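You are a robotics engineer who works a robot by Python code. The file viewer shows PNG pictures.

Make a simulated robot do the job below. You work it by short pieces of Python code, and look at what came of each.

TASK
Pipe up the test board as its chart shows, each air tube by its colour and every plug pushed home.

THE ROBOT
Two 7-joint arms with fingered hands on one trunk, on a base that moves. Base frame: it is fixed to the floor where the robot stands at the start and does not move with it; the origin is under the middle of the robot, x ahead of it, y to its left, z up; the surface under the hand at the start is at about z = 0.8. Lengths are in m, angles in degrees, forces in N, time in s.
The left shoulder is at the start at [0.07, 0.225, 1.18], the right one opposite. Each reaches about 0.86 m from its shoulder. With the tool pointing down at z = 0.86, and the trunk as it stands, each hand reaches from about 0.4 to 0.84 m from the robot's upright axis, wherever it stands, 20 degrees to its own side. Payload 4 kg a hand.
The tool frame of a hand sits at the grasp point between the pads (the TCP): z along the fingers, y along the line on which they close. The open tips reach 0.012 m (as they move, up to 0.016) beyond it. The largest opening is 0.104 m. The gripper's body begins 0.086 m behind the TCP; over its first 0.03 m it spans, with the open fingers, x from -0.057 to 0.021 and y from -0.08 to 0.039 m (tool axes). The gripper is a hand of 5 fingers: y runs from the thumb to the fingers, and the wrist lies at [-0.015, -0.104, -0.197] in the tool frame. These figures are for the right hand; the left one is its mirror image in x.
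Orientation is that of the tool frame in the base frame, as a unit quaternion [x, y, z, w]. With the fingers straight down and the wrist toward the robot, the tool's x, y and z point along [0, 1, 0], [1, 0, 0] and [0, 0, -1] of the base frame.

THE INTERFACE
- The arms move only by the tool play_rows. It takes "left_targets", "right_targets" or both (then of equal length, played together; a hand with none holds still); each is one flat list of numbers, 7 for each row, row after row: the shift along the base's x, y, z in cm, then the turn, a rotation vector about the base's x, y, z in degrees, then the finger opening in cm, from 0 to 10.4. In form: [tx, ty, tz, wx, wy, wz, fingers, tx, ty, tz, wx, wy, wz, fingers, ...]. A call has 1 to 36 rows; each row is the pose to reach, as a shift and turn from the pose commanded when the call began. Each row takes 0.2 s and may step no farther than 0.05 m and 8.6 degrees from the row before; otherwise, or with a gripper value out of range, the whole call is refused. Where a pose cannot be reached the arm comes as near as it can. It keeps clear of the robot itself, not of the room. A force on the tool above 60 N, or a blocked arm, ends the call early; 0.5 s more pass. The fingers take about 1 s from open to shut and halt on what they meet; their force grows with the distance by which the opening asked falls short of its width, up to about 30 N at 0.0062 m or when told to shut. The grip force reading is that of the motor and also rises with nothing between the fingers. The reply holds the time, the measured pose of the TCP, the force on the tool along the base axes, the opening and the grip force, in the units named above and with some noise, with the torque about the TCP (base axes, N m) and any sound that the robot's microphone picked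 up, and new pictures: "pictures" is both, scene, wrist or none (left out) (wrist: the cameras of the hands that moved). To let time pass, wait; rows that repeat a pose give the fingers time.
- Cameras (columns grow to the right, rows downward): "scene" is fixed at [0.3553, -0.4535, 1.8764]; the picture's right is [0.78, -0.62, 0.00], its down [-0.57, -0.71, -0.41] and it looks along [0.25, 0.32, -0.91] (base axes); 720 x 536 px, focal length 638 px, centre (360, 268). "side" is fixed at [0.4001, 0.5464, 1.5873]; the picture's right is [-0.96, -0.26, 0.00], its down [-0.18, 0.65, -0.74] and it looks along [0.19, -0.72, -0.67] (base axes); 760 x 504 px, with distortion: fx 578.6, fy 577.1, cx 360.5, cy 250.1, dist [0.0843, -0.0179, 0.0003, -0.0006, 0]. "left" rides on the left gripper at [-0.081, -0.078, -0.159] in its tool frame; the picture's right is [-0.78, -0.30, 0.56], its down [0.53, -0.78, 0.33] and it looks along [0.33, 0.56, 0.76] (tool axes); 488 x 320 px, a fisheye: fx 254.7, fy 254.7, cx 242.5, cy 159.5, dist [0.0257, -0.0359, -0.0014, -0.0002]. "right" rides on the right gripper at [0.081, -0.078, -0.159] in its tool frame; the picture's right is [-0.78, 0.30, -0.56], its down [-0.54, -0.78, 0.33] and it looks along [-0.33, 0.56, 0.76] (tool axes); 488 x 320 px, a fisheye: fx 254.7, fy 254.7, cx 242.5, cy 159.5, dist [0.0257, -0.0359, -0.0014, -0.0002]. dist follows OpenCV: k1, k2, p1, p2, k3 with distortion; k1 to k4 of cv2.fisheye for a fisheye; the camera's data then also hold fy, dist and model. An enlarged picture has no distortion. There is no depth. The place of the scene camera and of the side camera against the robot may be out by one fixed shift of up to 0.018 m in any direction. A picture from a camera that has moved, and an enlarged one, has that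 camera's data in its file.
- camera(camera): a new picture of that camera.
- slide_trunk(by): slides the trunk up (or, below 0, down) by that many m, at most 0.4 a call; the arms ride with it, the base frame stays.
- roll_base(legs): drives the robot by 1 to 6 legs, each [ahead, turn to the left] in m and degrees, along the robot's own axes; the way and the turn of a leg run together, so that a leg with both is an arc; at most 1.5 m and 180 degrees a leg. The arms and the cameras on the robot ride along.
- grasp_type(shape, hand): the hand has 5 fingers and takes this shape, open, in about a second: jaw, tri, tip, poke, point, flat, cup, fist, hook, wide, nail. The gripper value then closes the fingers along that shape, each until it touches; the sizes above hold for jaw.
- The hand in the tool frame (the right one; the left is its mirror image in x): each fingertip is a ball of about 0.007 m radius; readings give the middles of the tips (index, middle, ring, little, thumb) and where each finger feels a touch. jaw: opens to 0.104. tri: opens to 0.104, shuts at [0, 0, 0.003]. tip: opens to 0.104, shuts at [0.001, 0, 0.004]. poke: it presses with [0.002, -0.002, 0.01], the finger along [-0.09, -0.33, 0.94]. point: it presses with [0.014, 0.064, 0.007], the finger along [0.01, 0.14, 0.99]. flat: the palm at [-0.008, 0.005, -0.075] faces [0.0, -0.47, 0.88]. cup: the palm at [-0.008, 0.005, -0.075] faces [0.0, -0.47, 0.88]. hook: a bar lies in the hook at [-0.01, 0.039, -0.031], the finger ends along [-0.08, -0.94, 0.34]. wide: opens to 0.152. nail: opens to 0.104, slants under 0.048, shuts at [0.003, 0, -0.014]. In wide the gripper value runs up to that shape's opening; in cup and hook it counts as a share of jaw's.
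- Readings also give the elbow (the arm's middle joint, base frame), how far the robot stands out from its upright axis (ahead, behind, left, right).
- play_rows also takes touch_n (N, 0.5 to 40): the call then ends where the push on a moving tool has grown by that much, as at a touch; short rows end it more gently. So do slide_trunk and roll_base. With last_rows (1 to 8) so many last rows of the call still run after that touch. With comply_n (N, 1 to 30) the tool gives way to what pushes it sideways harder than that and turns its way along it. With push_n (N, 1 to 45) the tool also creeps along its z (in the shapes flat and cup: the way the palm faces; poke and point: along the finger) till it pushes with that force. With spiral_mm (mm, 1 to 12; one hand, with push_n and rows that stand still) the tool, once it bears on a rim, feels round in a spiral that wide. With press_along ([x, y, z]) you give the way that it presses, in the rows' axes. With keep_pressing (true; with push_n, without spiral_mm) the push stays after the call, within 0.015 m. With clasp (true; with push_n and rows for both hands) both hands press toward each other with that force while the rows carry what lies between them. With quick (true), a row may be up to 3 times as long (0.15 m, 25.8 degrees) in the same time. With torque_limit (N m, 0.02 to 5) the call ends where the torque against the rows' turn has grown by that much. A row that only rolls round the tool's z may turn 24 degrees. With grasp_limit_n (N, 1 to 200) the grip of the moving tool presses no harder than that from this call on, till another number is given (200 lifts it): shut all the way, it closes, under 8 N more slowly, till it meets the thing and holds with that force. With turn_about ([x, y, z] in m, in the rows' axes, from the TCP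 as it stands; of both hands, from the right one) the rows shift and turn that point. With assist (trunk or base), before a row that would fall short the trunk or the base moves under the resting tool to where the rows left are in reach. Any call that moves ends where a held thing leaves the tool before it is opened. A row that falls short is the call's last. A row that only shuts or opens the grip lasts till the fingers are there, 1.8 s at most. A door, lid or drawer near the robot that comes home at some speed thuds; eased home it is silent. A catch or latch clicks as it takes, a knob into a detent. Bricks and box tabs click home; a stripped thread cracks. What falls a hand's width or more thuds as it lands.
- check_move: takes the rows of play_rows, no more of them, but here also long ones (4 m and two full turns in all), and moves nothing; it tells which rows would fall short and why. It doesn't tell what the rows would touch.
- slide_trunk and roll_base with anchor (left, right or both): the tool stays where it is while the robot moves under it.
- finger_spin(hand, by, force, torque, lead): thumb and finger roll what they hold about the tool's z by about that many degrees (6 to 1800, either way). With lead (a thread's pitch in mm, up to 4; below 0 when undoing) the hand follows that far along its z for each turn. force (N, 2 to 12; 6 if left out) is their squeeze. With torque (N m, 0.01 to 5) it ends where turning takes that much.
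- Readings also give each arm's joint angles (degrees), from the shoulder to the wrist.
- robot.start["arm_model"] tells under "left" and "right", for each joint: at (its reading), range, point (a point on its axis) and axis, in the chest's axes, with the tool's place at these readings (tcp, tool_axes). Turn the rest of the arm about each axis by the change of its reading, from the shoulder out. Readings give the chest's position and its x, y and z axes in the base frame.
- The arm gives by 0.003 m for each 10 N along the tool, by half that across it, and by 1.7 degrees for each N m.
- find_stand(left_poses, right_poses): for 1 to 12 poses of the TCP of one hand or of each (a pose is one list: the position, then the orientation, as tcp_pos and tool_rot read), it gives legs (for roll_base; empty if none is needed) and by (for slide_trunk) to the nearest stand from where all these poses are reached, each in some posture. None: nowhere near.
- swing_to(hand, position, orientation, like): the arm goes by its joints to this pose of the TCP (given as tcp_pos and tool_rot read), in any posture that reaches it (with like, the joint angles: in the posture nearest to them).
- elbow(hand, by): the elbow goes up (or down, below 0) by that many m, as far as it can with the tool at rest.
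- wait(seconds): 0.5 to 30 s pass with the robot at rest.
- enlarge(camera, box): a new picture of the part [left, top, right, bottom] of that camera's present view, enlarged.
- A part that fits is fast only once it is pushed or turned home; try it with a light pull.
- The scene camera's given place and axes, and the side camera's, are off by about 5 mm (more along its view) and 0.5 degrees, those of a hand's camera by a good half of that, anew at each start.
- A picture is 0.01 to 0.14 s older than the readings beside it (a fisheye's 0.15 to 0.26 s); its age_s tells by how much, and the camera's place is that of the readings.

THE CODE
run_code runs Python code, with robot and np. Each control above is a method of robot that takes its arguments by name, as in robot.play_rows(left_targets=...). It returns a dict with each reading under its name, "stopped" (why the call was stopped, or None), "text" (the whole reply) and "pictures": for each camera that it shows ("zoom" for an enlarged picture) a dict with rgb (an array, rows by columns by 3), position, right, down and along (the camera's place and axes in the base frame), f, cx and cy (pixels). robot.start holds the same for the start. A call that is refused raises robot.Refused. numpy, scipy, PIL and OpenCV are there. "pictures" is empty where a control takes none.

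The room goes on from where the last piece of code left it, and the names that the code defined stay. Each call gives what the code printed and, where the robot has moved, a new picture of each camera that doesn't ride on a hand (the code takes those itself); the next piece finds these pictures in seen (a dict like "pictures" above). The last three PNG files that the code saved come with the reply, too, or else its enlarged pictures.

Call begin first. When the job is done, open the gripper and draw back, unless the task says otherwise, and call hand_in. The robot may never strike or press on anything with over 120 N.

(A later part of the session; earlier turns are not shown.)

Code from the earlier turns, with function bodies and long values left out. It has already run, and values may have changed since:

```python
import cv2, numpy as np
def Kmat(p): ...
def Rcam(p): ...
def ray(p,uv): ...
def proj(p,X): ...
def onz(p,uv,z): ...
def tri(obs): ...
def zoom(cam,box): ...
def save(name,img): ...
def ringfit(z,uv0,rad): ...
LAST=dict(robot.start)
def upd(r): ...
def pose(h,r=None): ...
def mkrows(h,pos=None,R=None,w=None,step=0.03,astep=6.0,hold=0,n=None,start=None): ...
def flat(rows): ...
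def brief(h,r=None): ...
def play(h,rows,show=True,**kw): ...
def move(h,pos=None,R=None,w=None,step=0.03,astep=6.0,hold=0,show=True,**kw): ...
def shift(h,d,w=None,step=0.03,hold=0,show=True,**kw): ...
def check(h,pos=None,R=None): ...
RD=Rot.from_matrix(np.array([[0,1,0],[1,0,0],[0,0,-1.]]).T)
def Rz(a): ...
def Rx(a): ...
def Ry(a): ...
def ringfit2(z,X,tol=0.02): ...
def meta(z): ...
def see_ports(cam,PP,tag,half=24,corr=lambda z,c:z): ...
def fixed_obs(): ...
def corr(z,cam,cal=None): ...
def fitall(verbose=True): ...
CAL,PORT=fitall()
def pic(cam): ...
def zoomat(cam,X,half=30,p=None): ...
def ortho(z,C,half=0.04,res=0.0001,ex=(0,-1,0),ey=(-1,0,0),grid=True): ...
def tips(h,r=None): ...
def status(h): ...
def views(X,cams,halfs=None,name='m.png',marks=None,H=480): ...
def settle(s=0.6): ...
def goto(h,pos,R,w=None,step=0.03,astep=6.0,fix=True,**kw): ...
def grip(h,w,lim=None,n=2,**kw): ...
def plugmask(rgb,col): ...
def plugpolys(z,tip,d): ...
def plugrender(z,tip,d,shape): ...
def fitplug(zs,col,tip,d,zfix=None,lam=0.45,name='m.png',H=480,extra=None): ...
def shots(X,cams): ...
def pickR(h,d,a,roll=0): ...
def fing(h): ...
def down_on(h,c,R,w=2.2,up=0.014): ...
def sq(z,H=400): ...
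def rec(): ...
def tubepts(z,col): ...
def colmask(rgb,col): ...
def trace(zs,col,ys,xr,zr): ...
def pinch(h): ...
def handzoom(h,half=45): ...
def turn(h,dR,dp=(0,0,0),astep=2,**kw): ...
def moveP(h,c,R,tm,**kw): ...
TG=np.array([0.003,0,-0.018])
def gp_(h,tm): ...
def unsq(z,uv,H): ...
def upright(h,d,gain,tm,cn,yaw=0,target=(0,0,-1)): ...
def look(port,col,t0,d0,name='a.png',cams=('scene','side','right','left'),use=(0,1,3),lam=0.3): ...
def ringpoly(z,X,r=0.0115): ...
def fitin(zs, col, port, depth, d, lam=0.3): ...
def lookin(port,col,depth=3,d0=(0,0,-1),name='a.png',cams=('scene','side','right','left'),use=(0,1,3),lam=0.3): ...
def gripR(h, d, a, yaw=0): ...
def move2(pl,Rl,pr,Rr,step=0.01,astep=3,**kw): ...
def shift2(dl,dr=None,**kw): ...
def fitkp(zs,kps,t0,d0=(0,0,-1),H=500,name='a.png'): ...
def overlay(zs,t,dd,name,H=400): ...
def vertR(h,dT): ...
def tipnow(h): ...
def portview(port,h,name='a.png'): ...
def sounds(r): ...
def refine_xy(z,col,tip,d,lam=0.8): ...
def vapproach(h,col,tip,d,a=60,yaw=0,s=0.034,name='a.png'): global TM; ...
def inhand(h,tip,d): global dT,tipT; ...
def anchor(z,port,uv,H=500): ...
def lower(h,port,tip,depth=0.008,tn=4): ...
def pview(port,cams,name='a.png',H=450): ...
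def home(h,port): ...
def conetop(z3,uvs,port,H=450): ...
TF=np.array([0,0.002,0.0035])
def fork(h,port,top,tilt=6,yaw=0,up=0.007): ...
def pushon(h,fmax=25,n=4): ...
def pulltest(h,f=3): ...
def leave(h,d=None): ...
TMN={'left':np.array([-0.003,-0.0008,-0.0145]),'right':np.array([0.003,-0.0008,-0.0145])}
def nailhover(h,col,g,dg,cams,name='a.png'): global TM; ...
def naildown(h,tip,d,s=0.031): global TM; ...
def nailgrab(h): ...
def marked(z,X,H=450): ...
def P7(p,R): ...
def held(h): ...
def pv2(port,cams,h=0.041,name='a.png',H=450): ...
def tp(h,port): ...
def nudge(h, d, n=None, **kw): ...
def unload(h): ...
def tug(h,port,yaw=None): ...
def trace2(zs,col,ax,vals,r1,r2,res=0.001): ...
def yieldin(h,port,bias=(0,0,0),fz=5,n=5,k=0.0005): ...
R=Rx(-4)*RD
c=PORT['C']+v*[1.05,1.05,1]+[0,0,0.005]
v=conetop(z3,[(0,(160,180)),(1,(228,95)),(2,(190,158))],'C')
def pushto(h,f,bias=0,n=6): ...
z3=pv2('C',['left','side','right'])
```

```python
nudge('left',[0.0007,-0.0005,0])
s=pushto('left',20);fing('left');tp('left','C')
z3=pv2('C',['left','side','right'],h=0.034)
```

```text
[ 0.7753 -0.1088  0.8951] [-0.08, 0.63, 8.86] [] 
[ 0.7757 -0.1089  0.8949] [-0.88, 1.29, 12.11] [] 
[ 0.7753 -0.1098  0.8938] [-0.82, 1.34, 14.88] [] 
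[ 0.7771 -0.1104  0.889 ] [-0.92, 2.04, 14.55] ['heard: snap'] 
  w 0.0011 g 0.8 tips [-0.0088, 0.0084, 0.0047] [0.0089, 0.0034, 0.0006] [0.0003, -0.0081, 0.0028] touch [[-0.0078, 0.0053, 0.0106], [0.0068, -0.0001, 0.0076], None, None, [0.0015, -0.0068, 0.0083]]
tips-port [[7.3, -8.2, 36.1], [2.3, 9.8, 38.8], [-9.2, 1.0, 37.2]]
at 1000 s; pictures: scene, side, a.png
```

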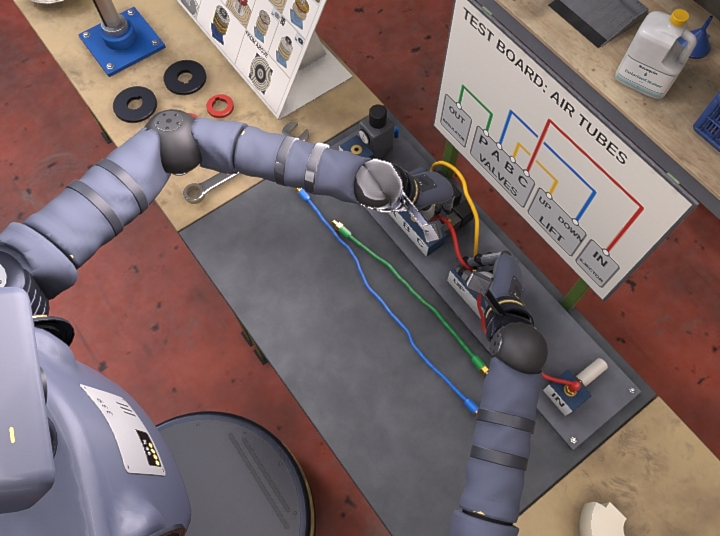

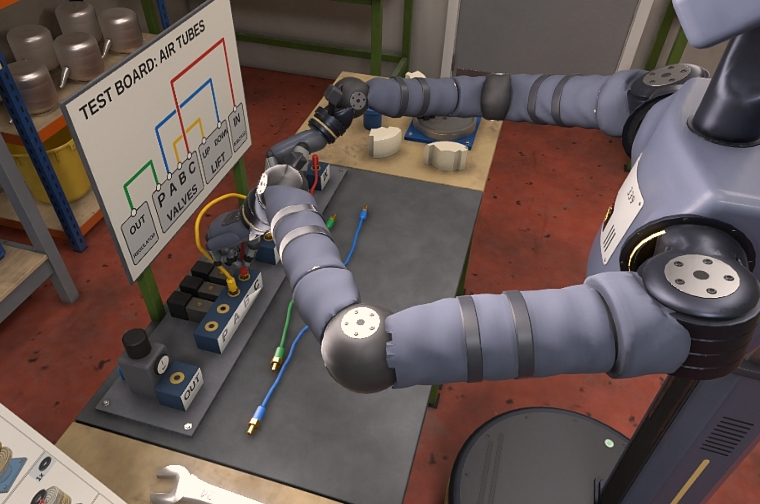

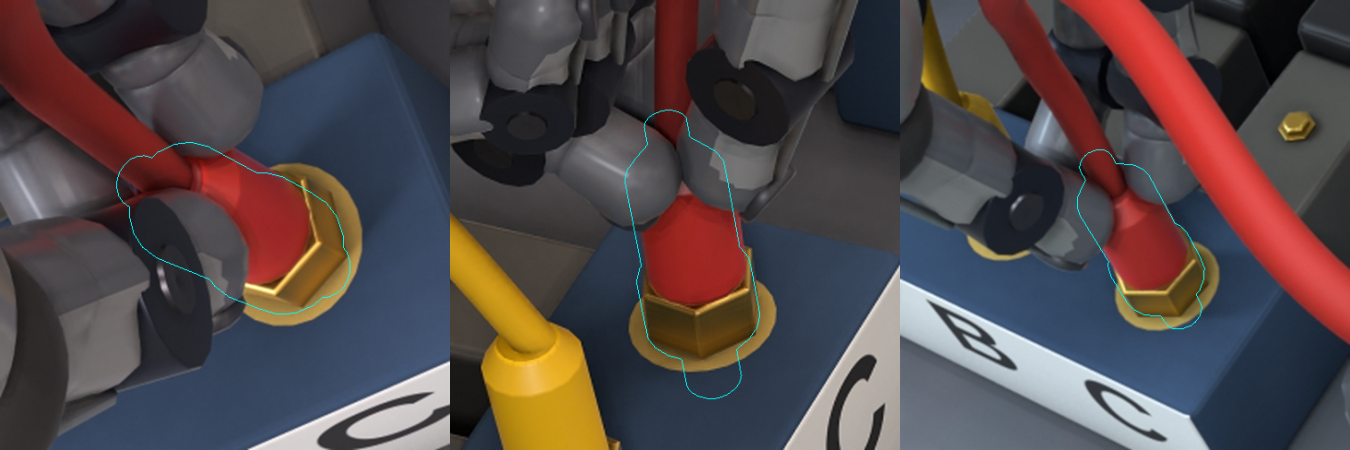

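```python
unload('left');tug('left','C')
grip('left',2.4,200,n=3,show=False)
shift('left',[0,0.012,0.035],step=0.005,touch_n=4);shift('left',[-0.015,0.012,0.04],step=0.005,touch_n=4)
c=PORT['C']+[0,0,0.07]
z4=[zoomat('side',c,45),zoomat('right',c,70),zoomat('left',c,90)]
save('b.png',np.hstack([sq(z,450) for z in z4]))
```

```text
[ 0.7772 -0.1104  0.8895] [-1.62, 1.55, 5.51] [] 
[ 0.7777 -0.1093  0.8906] [-0.88, 0.11, 0.74] [] 
left t 1005.9 p [ 0.7752 -0.1115  0.8777] z [-0.001 -0.072 -0.997] y [ 1.    -0.001 -0.001] F [-0.3, -0.2, 1.0] T [0.05, -0.06, 0.03] w 0.0227 g 0.1 stop None
  w 0.005 g 10.3 tips [-0.0089, 0.0101, 0.0043] [0.0092, 0.0112, 0.005] [-0.0002, -0.0125, 0.0036] touch [[-0.0061, 0.0051, 0.0041], [0.0074, 0.0071, 0.0045], None, None, [0.0025, -0.0078, 0.0025]]
[1.06, -0.27, 1.64]
[ 0.7757 -0.1114  0.878 ] [0.79, 1.49, -1.31] [] 
[ 0.7759 -0.1123  0.8789] [0.36, 1.86, -3.5] [] 
[ 0.7762 -0.1123  0.8788] [-0.51, 0.71, -2.38] [] 
left t 1016.5 p [ 0.7756 -0.0982  0.9139] z [-0.003 -0.074 -0.997] y [ 1.    -0.002 -0.003] F [0.1, -0.5, 0.7] T [0.02, -0.05, 0.01] w 0.024 g 0.0 stop None
left t 1018.8 p [ 0.7615 -0.089   0.9521] z [-0.004 -0.072 -0.997] y [ 1.    -0.002 -0.004] F [-0.2, -0.4, -1.2] T [0.0, 0.04, -0.04] w 0.0234 g 0.0 stop None
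at 1019 s; pictures: scene, side, b.png
```

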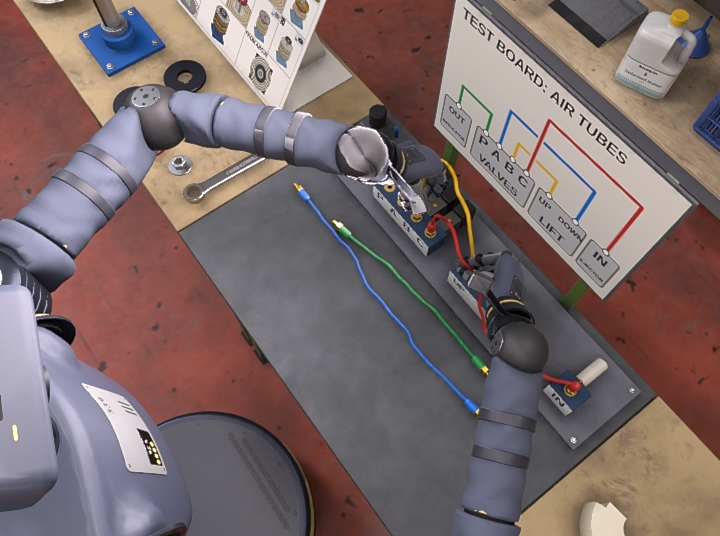

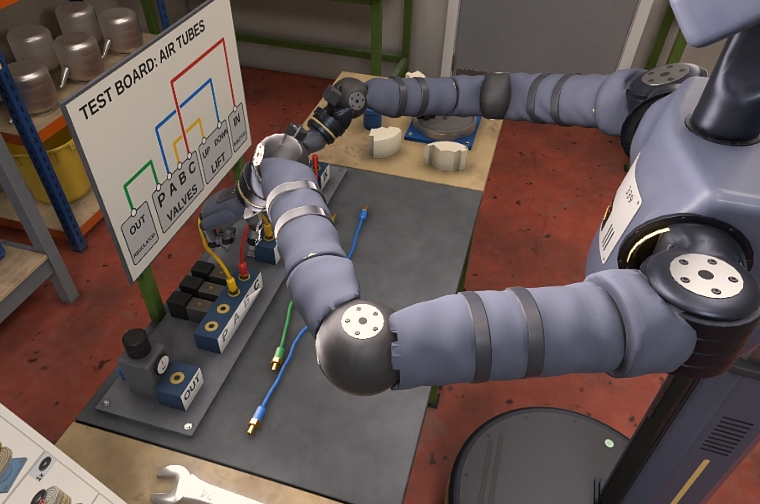

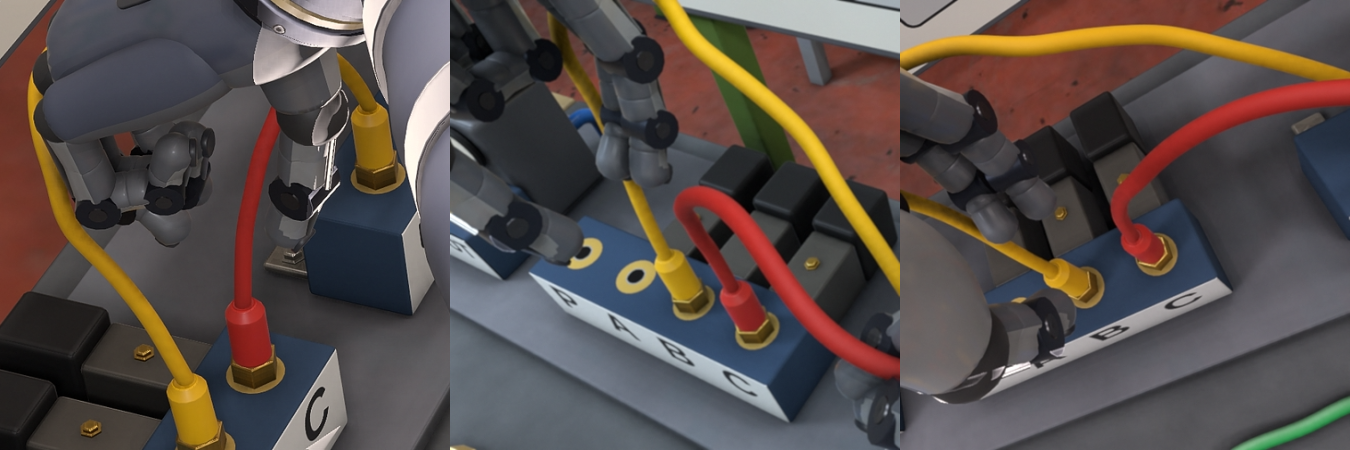

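```python
shift('left',[-0.07,0.02,0.03],step=0.008,touch_n=4)
goto('left',[0.62,0.05,1.0],Rz(-10)*Rx(-30)*RD,step=0.02,astep=4,fix=False)
goto('right',[0.745,-0.27,0.97],Rz(30)*Rx(20)*RD,step=0.005,astep=2,fix=False,touch_n=3)
goto('right',[0.78,-0.275,0.94],Rz(40)*Rx(10)*RD,step=0.005,astep=2,fix=False,touch_n=3)
settle(1)
```

```text
left t 1022.3 p [ 0.6916 -0.0655  0.9817] z [-0.003 -0.071 -0.997] y [ 1.    -0.002 -0.003] F [0.4, 0.8, 0.3] T [0.0, -0.02, 0.03] w 0.0239 g 0.1 stop None
left t 1024.7 p [0.6201 0.0494 1.    ] z [-0.083 -0.493 -0.866] y [ 0.985 -0.172  0.004] F [0.3, 0.5, 0.4] T [0.01, 0.01, -0.01] w 0.0239 g 0.0 stop None
right t 1028.7 p [ 0.7445 -0.2671  0.9681] z [-0.176  0.305 -0.936] y [ 0.868  0.496 -0.002] F [0.7, 2.8, -1.1] T [-0.06, 0.01, -0.04] w 0.0002 g 7.1 stop stopped in row 16 (right hand): the force on the tool changed by as much as was asked; the commanded pose now lies on the row's line, as far along as the tool got
right t 1031.8 p [ 0.78   -0.2759  0.9406] z [-0.114  0.137 -0.984] y [0.769 0.639 0.   ] F [0.2, 0.9, 0.2] T [0.0, 0.0, -0.01] w 0.0002 g 6.9 stop None
at 1033 s; pictures: scene, side
```

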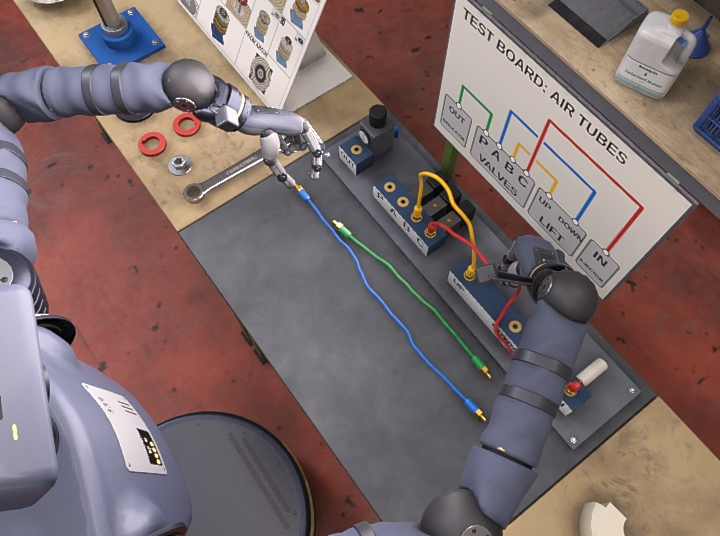

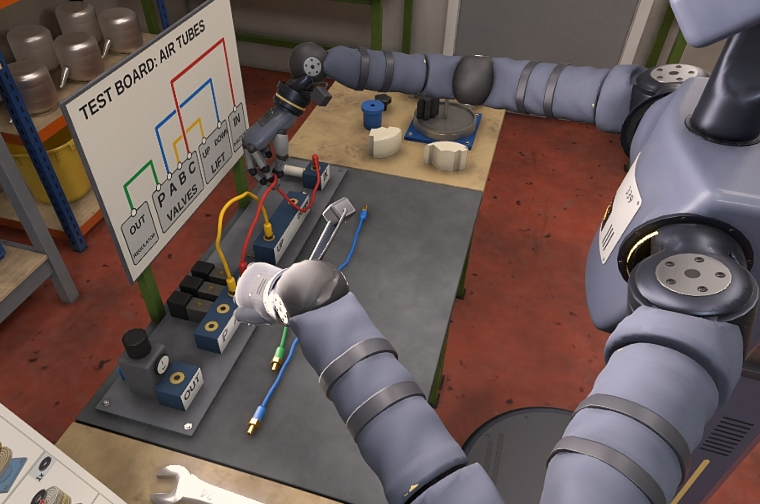

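```python
c=np.array([0.77,-0.34,0.88])
z4=[zoomat('scene',c,80),zoomat('side',c,60),zoomat('left',c,50)]
save('b.png',np.hstack([sq(z,500) for z in z4]))
```

```text
at 1033 s; pictures: b.png
```

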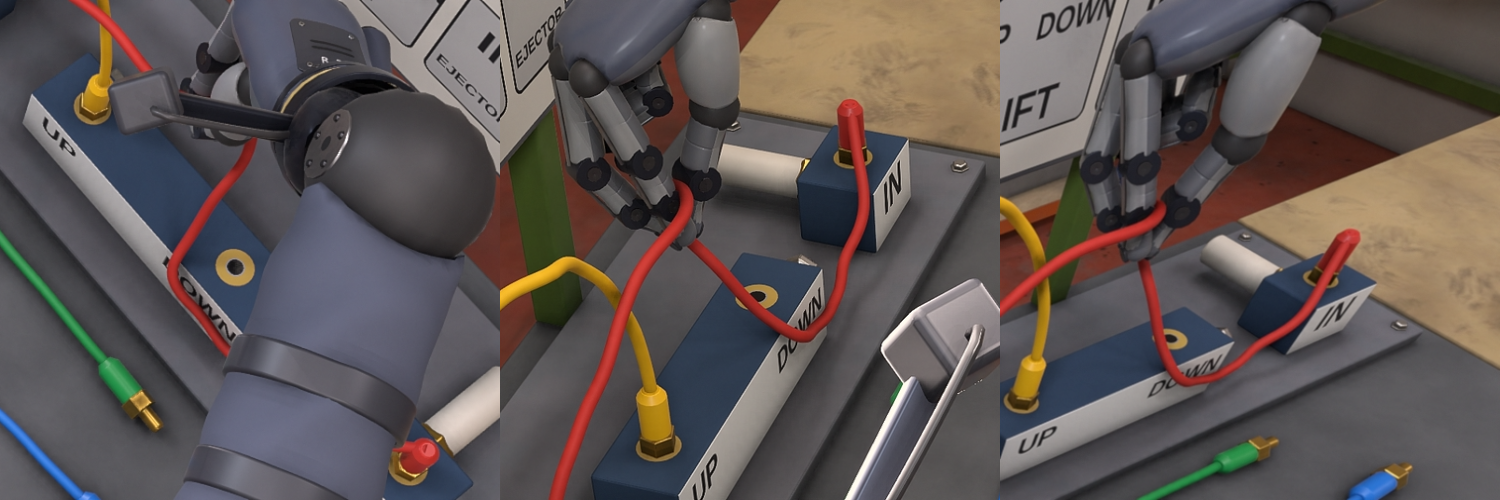

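```python
grip('right',0.3,7,n=3,show=False);settle();fing('right')
r=goto('right',[0.785,-0.35,0.99],Rz(10)*Rx(5)*RD,step=0.005,astep=2,fix=False,touch_n=3.5);fing('right');print(LAST['right_mean force'])
c=np.array([0.77,-0.34,0.92])
z4=[zoomat('scene',c,80),zoomat('side',c,60),zoomat('left',c,50)]
save('b.png',np.hstack([sq(z,500) for z in z4]))
```

```text
w 0.0025 g 0.1 tips [0.009, 0.0084, 0.0037] [-0.0092, 0.0082, 0.0046] [0.0002, -0.01, 0.003] touch [[0.004, 0.0053, 0.004], [-0.0049, 0.008, 0.0043], None, None, [-0.0002, -0.0062, 0.0024]]
right t 1037.4 p [ 0.782  -0.3085  0.964 ] z [-0.061  0.112 -0.992] y [ 0.903  0.43  -0.007] F [-0.1, 3.1, -0.4] T [-0.07, 0.02, 0.01] w 0.0045 g 6.8 stop stopped in row 10 (right hand): the force on the tool changed by as much as was asked; the commanded pose now lies on the row's line, as far along as the tool got
  w 0.0045 g 6.8 tips [0.0092, 0.0084, 0.0042] [-0.0082, 0.0094, 0.0025] [-0.0001, -0.0067, 0.0021] touch [[0.004, 0.0053, 0.004], [-0.0049, 0.008, 0.0043], None, None, [-0.0002, -0.0062, 0.0024]]
[-0.15, 0.14, 0.2]
at 1037 s; pictures: scene, side, b.png
```

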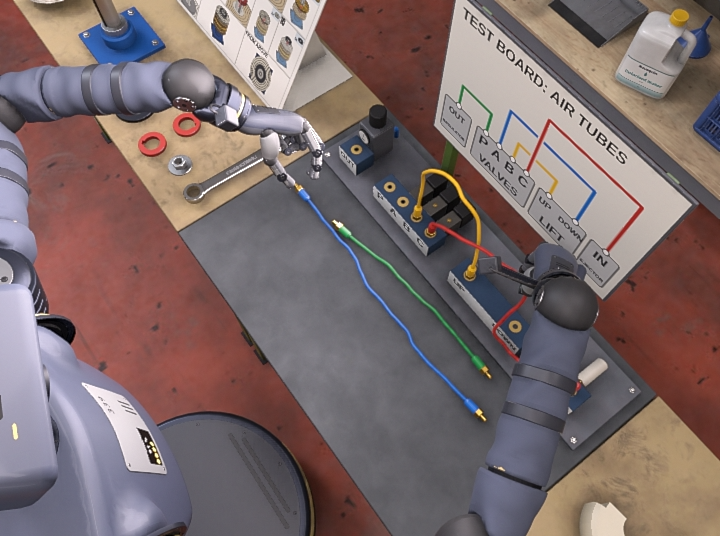

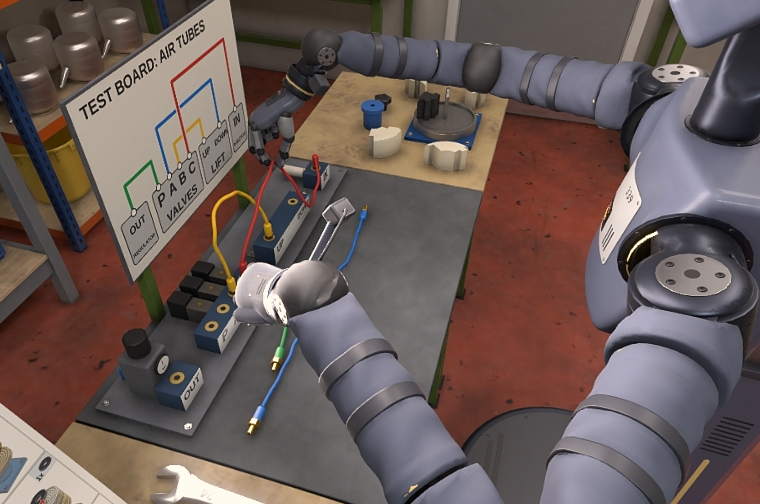

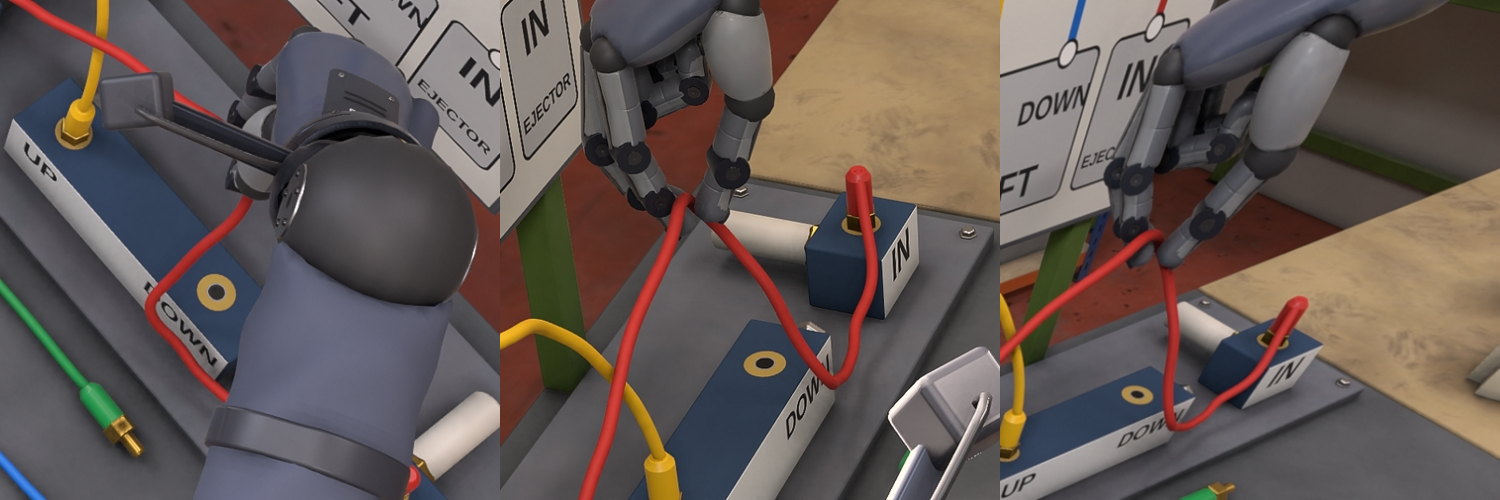

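```python
r=goto('right',[0.812,-0.29,0.915],Rz(15)*Rx(5)*RD,step=0.005,astep=2,fix=False,touch_n=3.5)
grip('right',3.0,200,n=3,show=False)
shift('right',[-0.01,0,0.08],step=0.01,touch_n=4)
goto('right',[0.66,-0.53,1.0],Rz(10)*Rx(30)*RD,step=0.015,astep=4,fix=False)
settle(2)
c=np.array([0.77,-0.32,0.87])
z4=[zoomat('scene',c,100),zoomat('side',c,70),zoomat('left',c,60)]
save('b.png',np.hstack([sq(z,500) for z in z4]))
```

```text
right t 1041.0 p [ 0.8112 -0.2903  0.9137] z [-0.026  0.091 -0.996] y [ 0.968  0.253 -0.002] F [0.3, -0.1, 0.0] T [0.02, 0.0, 0.03] w 0.0045 g 6.4 stop None
right t 1046.3 p [ 0.8018 -0.2914  0.9951] z [-0.026  0.091 -0.996] y [ 0.969  0.247 -0.002] F [-0.4, 0.3, -0.7] T [0.0, 0.01, 0.02] w 0.0296 g 0.0 stop None
right t 1051.1 p [ 0.6595 -0.5293  0.9993] z [-0.082  0.491 -0.867] y [0.985 0.17  0.003] F [-0.2, 0.2, -0.2] T [0.06, 0.01, -0.01] w 0.0296 g 0.0 stop None
at 1053 s; pictures: scene, side, b.png
```

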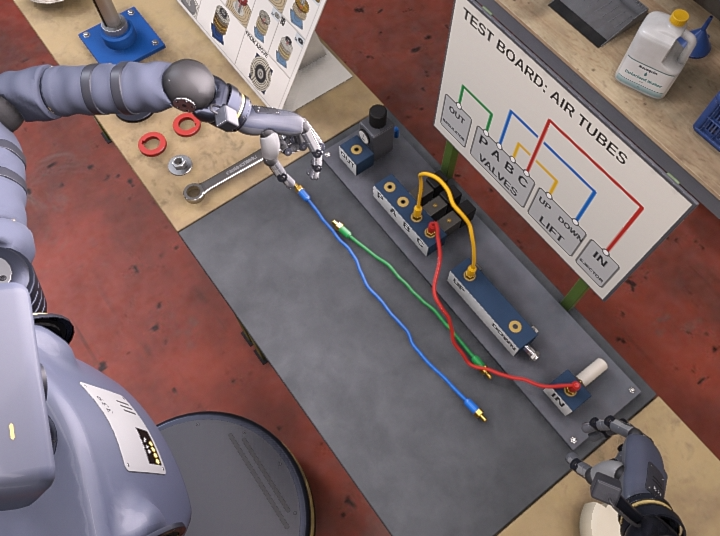

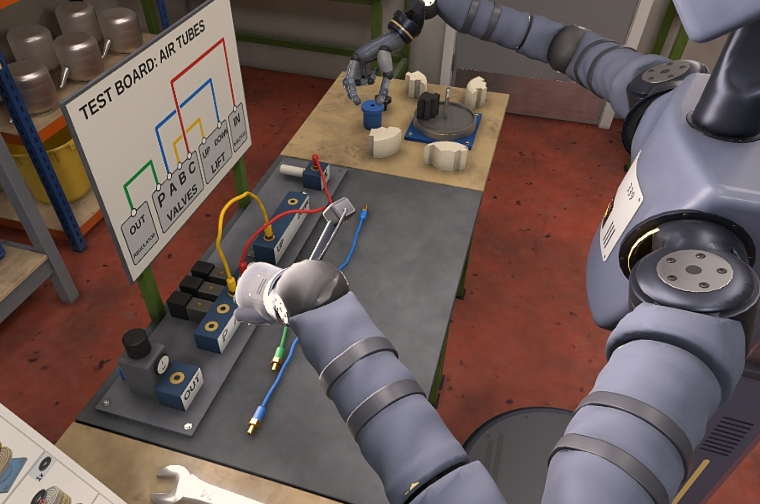

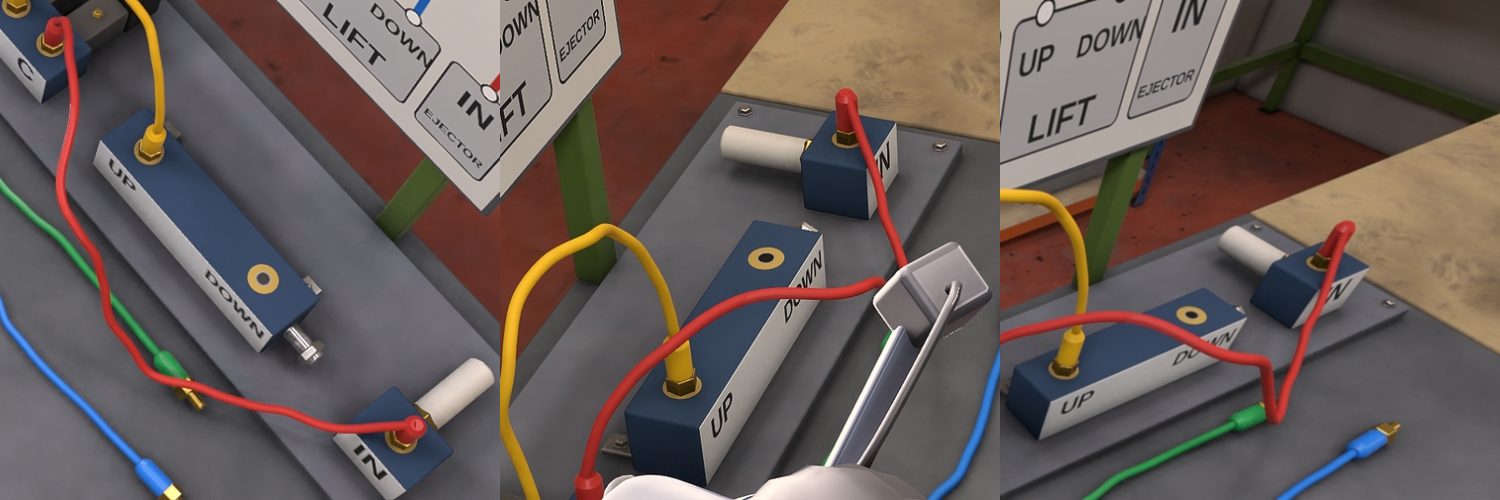

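```python
tip,d=nailhover('left','blue',[0.662,0.149,0.8075],[0,1,0],['scene','left'])
```

```text
left t 1055.6 p [0.6606 0.1175 0.8967] z [ 0.  0. -1.] y [ 1.    -0.003  0.   ] F [0.1, 0.2, 0.1] T [0.04, 0.0, -0.02] w 0.0239 g 0.1 stop None
plug tip [0.6616 0.1513 0.8075] dir [0.025 1.    0.   ] score 506
at 1059 s; pictures: scene, side, a.png
```

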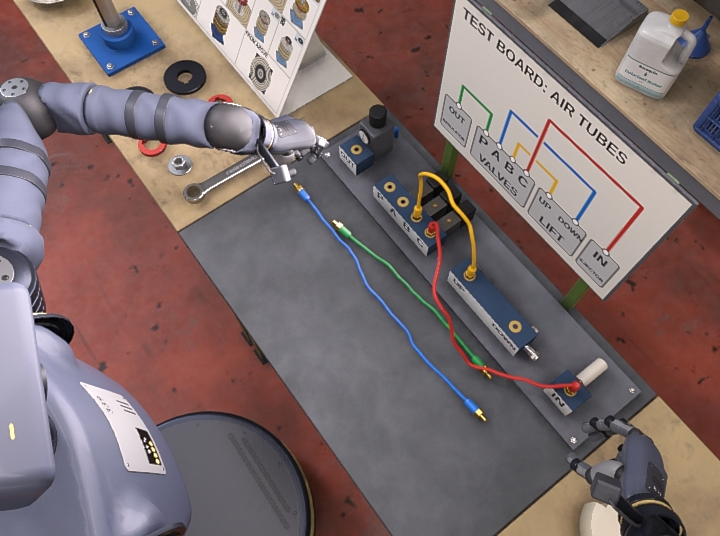

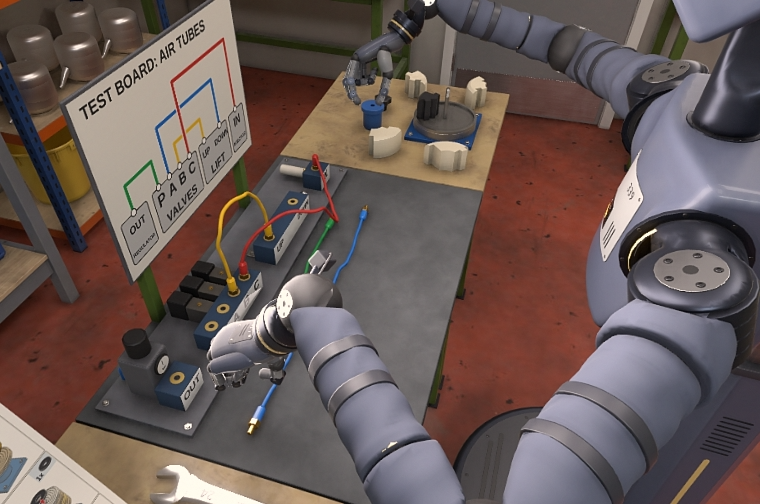

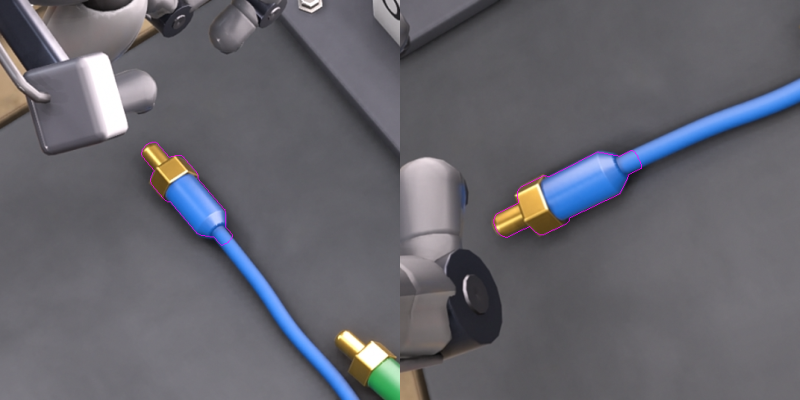

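```python
if naildown('left',tip,d):
    nailgrab('left')
    if LAST['left_width']>0.005:
        shift('left',[-0.005,-0.005,0.04],step=0.005);fing('left')
        goto('left',[0.60,0.08,0.905],Rx(-25)*RD,step=0.006,astep=2,fix=False);fing('left')
c=gp_('left',TMN['left'])
zs=[zoomat('scene',c+[0,-0.1,-0.03],80),zoomat('side',c+[0,-0.1,-0.03],80),zoomat('left',c+[0,-0.05,-0.02],120)]
save('a.png',np.hstack([sq(z,450) for z in zs]))
```

```text
left t 1061.0 p [0.6624 0.1246 0.8238] z [-0.007 -0.001 -1.   ] y [ 1.    -0.02  -0.007] F [0.0, -0.5, -0.2] T [0.04, 0.02, -0.01] w 0.0259 g 0.0 stop None
left t 1063.3 p [0.6624 0.1233 0.8056] z [ 0.003 -0.006 -1.   ] y [ 1.    -0.02   0.003] F [-0.4, 0.0, -0.1] T [0.01, 0.02, 0.02] w 0.0259 g 0.1 stop None
left t 1066.1 p [0.6629 0.1239 0.7925] z [ 0.003 -0.006 -1.   ] y [ 1.    -0.02   0.003] F [0.1, 1.0, -0.3] T [-0.02, -0.03, 0.0] w 0.0261 g 0.1 stop stopped in row 12 (left hand): the force on the tool changed by as much as was asked; the commanded pose now lies on the row's line, as far along as the tool got
 tips [[0.6838, 0.1219, 0.8066], [0.6579, 0.134, 0.8394], [0.6414, 0.1227, 0.8071]] touch [[-0.0062, 0.0152, -0.0067], None, None, None, None] F [0.03, 0.19, 0.83]
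  pinch-plug mm [ 1.1  0.6 -0.5]
  w 0.0128 g 4.6 tips [-0.003, 0.0122, -0.0139] [0.0083, -0.0028, -0.0559] [-0.0036, -0.015, -0.0153] touch [[-0.0043, 0.0105, -0.0132], None, None, None, [-0.0025, -0.0101, -0.0134]]
  w 0.0121 g 5.3 tips [-0.003, 0.0122, -0.0139] [0.0091, -0.0032, -0.0567] [-0.0036, -0.015, -0.0153] touch [[-0.0035, 0.0083, -0.0158], None, None, None, [-0.0026, -0.0089, -0.0127]]
left t 1072.9 p [0.6576 0.1179 0.8455] z [-0.004  0.001 -1.   ] y [ 1.    -0.02  -0.004] F [-0.4, 0.2, -0.3] T [0.02, -0.02, 0.02] w 0.012 g 4.5 stop None
  w 0.012 g 4.5 tips [-0.003, 0.0122, -0.0139] [0.0091, -0.0032, -0.0567] [-0.0036, -0.015, -0.0153] touch [[-0.003, 0.0068, -0.0159], None, None, None, [-0.0035, -0.009, -0.0127]]
left t 1077.2 p [0.6    0.0797 0.9059] z [ 0.002 -0.428 -0.904] y [ 1.    -0.001  0.003] F [-0.1, 0.2, -0.1] T [-0.01, 0.01, 0.04] w 0.0101 g 4.6 stop None
  w 0.0101 g 4.6 tips [-0.0033, 0.0104, -0.0141] [0.0091, -0.0032, -0.0567] [-0.0027, -0.0137, -0.0148] touch [[-0.0031, 0.0071, -0.0142], None, None, None, [-0.0026, -0.0098, -0.0144]]
at 1077 s; pictures: scene, side, a.png
```

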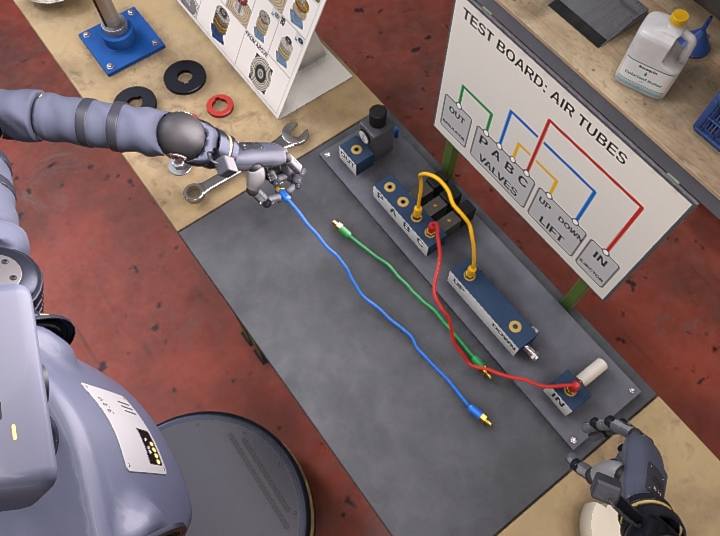

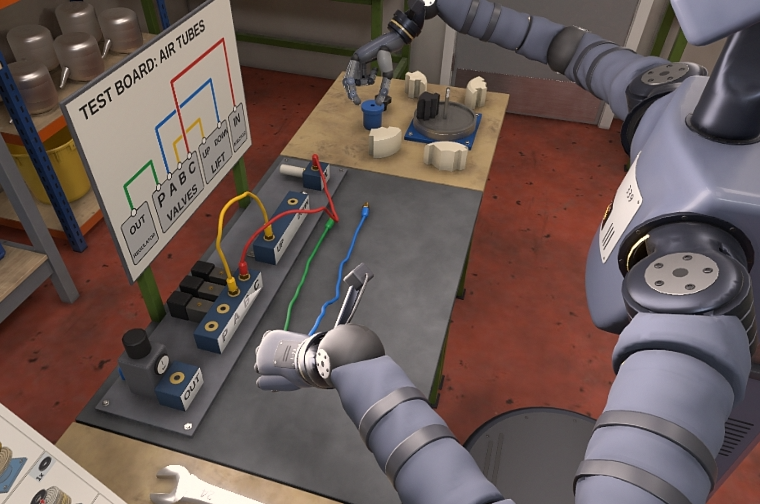

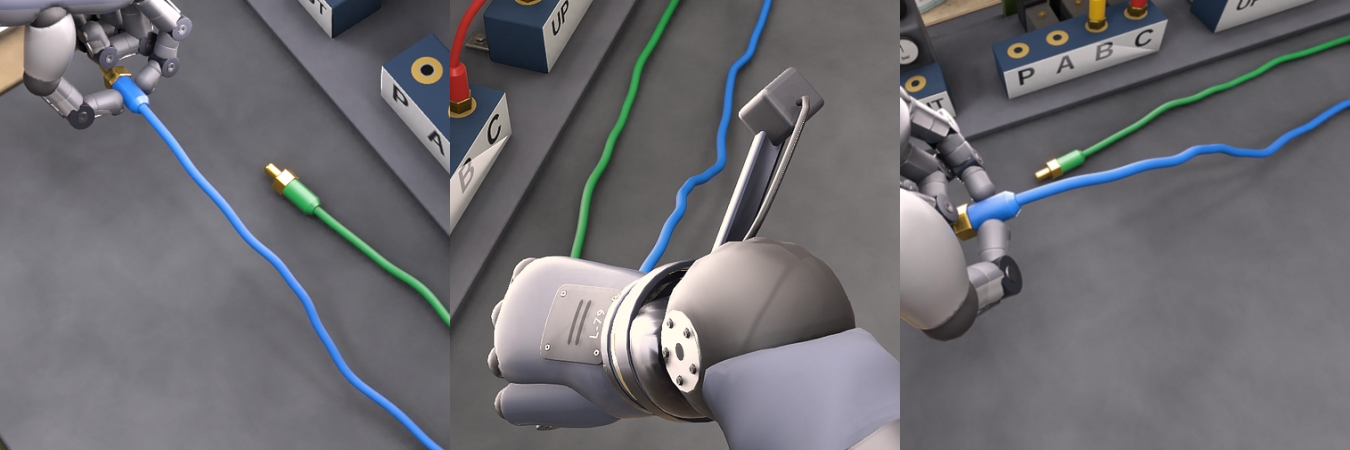

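```python
goto('left',[0.585,0.085,0.975],Rx(-25)*RD,step=0.005,astep=2,fix=False);fing('left')
goto('right',[0.60,-0.30,1.02],Rx(35)*RD,w=4.0,step=0.02,astep=4,fix=False)
goto('right',[0.60,-0.16,0.96],Rx(40)*RD,w=4.0,step=0.015,astep=4,fix=False)
c=np.array([0.605,-0.06,0.89])
zs=[zoomat('scene',c,70),zoomat('side',c,70),zoomat('left',c,70),zoomat('right',c,80)]
T=trace2(zs,'blue',1,np.arange(0.04,-0.13,-0.02),(0.56,0.66),(0.80,1.0));print(T.round(4))
save('a.png',np.hstack([marked(z,T[:,:3],380) for z in zs]))
```

```text
left t 1081.2 p [0.5853 0.0843 0.9753] z [-0.002 -0.422 -0.906] y [ 1.     0.001 -0.003] F [0.2, -0.2, -0.1] T [0.01, 0.04, 0.01] w 0.0105 g 5.5 stop None
  w 0.0105 g 5.5 tips [-0.0033, 0.0104, -0.0141] [0.0091, -0.0032, -0.0567] [-0.0027, -0.0137, -0.0148] touch [[-0.0025, 0.0072, -0.0139], None, None, None, [-0.003, -0.0092, -0.0138]]
right t 1084.5 p [ 0.6014 -0.2993  1.0206] z [-0.003  0.574 -0.819] y [ 1.    -0.001 -0.005] F [-0.4, 0.0, -0.4] T [-0.03, 0.01, -0.01] w 0.0383 g 0.2 stop None
right t 1087.8 p [ 0.5987 -0.1606  0.959 ] z [ 0.001  0.645 -0.764] y [1.    0.004 0.005] F [-0.5, 0.7, -0.8] T [-0.01, 0.01, 0.04] w 0.0383 g 0.0 stop None
[[ 0.592   0.04    0.951   4.2128  2.    ]
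 [ 0.586   0.02    0.971   4.4128  3.    ]
 [ 0.587   0.      0.967   5.924   4.    ]
 [ 0.585  -0.02    0.961   7.22    4.    ]
 [ 0.597  -0.04    0.926   8.0586  4.    ]
 [ 0.596  -0.06    0.923   7.0664  4.    ]
 [ 0.593  -0.08    0.908   7.4496  4.    ]
 [ 0.591  -0.1     0.891   7.2467  4.    ]
 [ 0.594  -0.12    0.871   7.4618  3.    ]]
at 1088 s; pictures: scene, side, a.png
```

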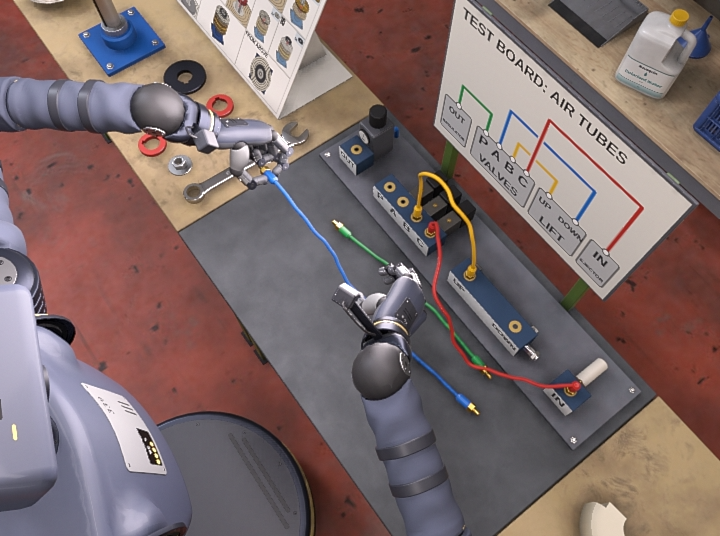

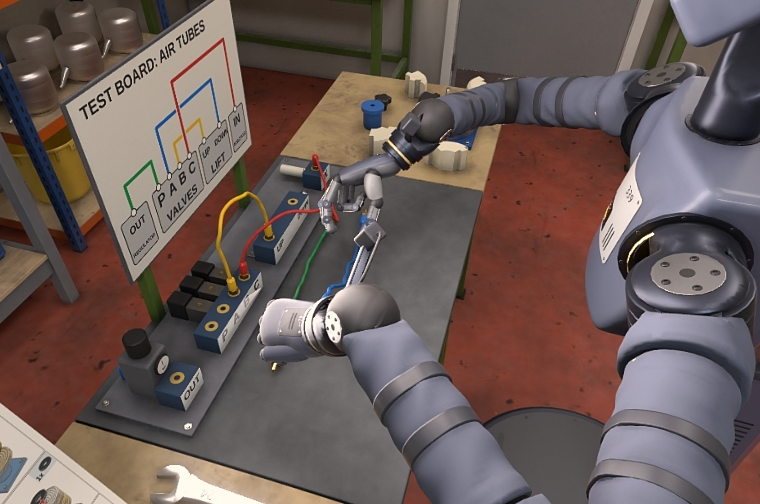

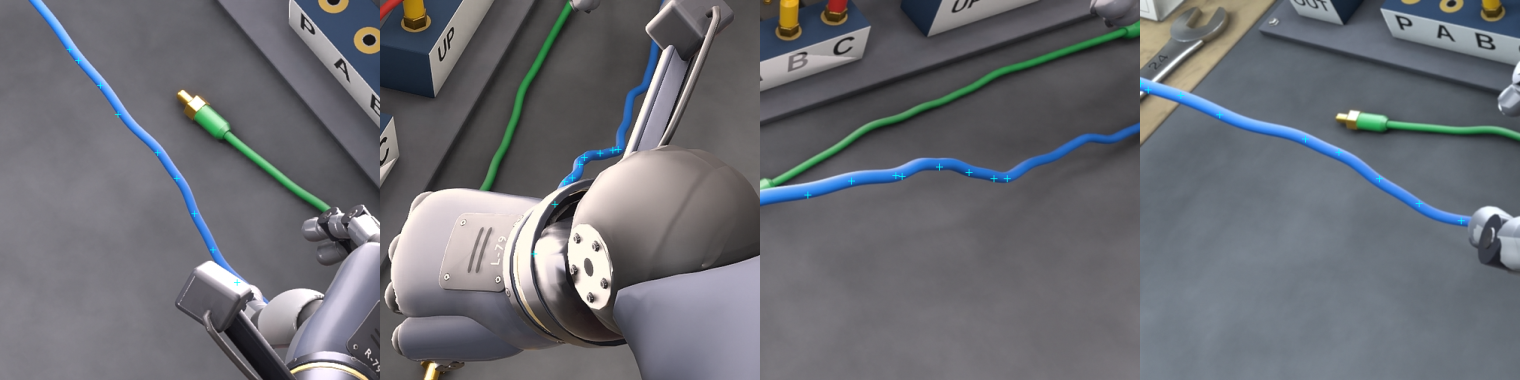

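```python
c=np.array([0.593,-0.085,0.902]);R=Rx(38)*RD;p=c-R.apply(TG)
goto('right',p-R.apply([0,0,0.045]),R,step=0.01,fix=False)
goto('right',p,R,step=0.005,fix=False,touch_n=4)
z0=zoomat('right',c,70)
grip('right',0,7,n=3,show=False);settle();fing('right');fing('left');print(LAST['right_mean force'])
zs=[z0,zoomat('left',c,50),zoomat('right',c,70)]
save('a.png',np.hstack([marked(z,c) for z in zs]))
```

```text
right t 1090.1 p [ 0.5937 -0.1031  0.9228] z [ 0.     0.613 -0.79 ] y [1. 0. 0.] F [-0.4, 0.3, 0.0] T [0.01, -0.03, 0.0] w 0.0383 g 0.1 stop None
right t 1093.1 p [ 0.5913 -0.0763  0.8848] z [ 0.     0.613 -0.79 ] y [1. 0. 0.] F [-0.6, 1.0, 0.1] T [0.01, -0.01, -0.02] w 0.0383 g 0.1 stop None
  w 0.0 g 6.7 tips [0.0083, 0.0016, 0.0042] [-0.0088, 0.0006, 0.0029] [-0.0005, -0.005, 0.0025] touch [[0.004, 0.0053, 0.004], [-0.0049, 0.008, 0.0043], None, None, [-0.0002, -0.0062, 0.0024]]
  w 0.0102 g 4.9 tips [-0.0033, 0.0104, -0.0141] [0.0091, -0.0032, -0.0567] [-0.0026, -0.014, -0.0145] touch [[-0.0033, 0.007, -0.0142], None, None, None, [-0.0016, -0.0093, -0.0137]]
[0.25, 0.04, -0.09]
at 1096 s; pictures: scene, side, a.png
```

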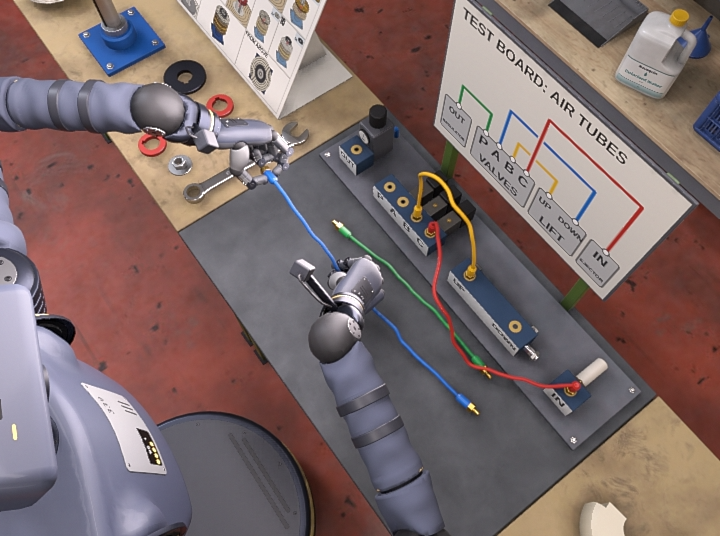

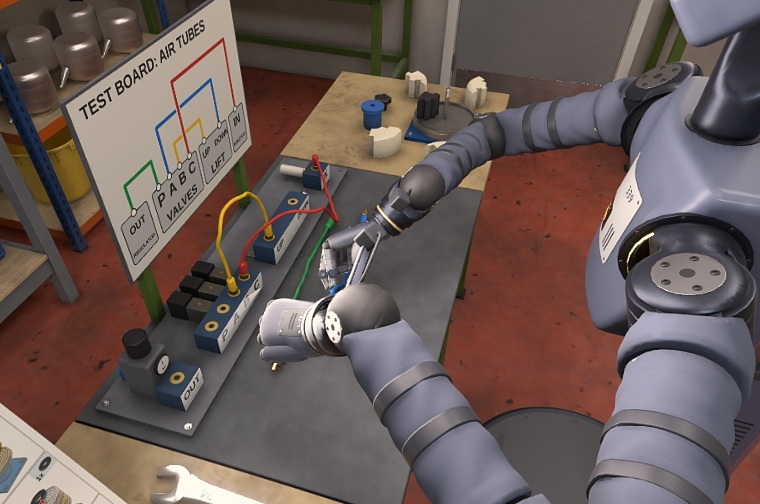

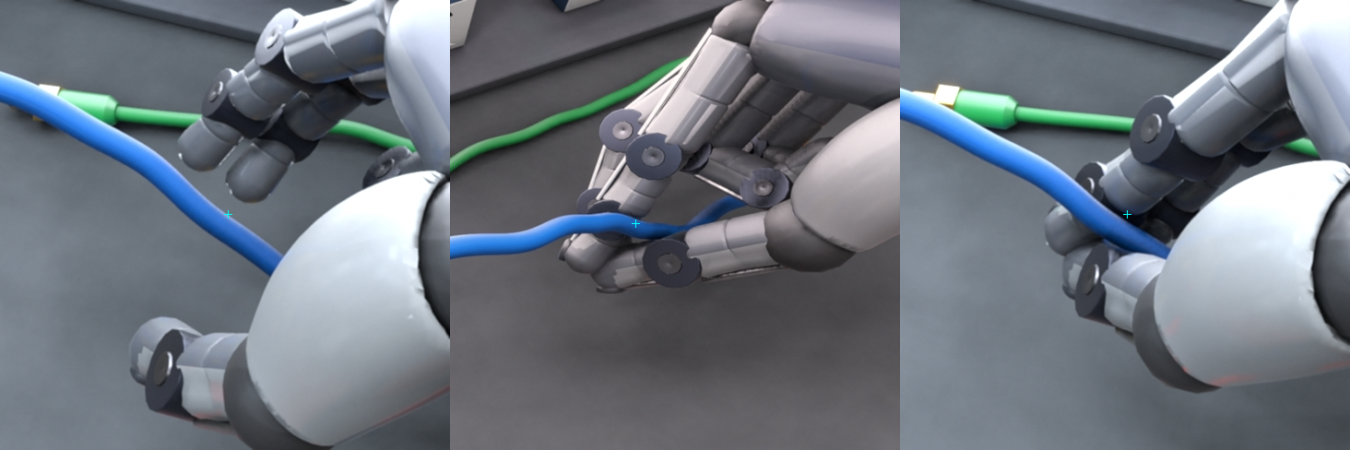

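```python
move2(np.array([0.595,0.02,0.935]),Rx(-25)*RD,np.array([0.61,-0.095,1.04]),Rx(22)*RD,step=0.008,astep=2);settle();fing('left')
grip('left',3.0,200,n=3,show=False)
shift('left',[0,0.06,0.03],step=0.012,show=False)
goto('right',[0.63,-0.115,1.07],Rx(20)*RD,step=0.006,fix=False)
goto('left',[0.62,0.12,0.94],Rx(-35)*RD,step=0.012,astep=3,fix=False)
upd(robot.grasp_type(shape='tri',hand='left'));grip('left',3.0,200,n=3,show=False)
settle(2)
g=np.array([0.62,-0.04,0.91])
zs=[zoomat('scene',g,60),zoomat('right',g,80),zoomat('left',g,90)]
save('a.png',np.hstack([marked(z,g) for z in zs]))
```

```text
left t 1100.5 p [0.5953 0.0209 0.9349] z [ 0.001 -0.416 -0.909] y [ 1.    -0.002  0.002] F [0.2, -4.2, 3.5] T [0.03, 0.03, 0.0] w 0.0097 g 5.2 stop None
right t 1100.5 p [ 0.6098 -0.0949  1.0407] z [ 0.004  0.38  -0.925] y [ 1.    -0.005  0.002] F [0.1, 2.8, -4.1] T [-0.07, -0.01, 0.01] w 0.0 g 6.4 stop None
  w 0.0093 g 4.9 tips [-0.0042, 0.0113, -0.0129] [0.0091, -0.0032, -0.0567] [-0.0032, -0.0135, -0.0149] touch [[-0.0039, 0.0057, -0.0134], None, None, None, [-0.0028, -0.0092, -0.0129]]
right t 1107.0 p [ 0.6285 -0.1128  1.0685] z [-0.001  0.339 -0.941] y [ 1.    -0.001 -0.002] F [0.5, 0.1, -0.7] T [-0.02, -0.01, 0.01] w 0.0 g 7.1 stop None
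left t 1109.2 p [0.6194 0.1218 0.9398] z [ 0.001 -0.576 -0.818] y [1.    0.    0.001] F [-0.1, 0.4, -0.2] T [-0.02, -0.01, 0.02] w 0.0298 g 0.1 stop None
at 1114 s; pictures: scene, side, a.png
```

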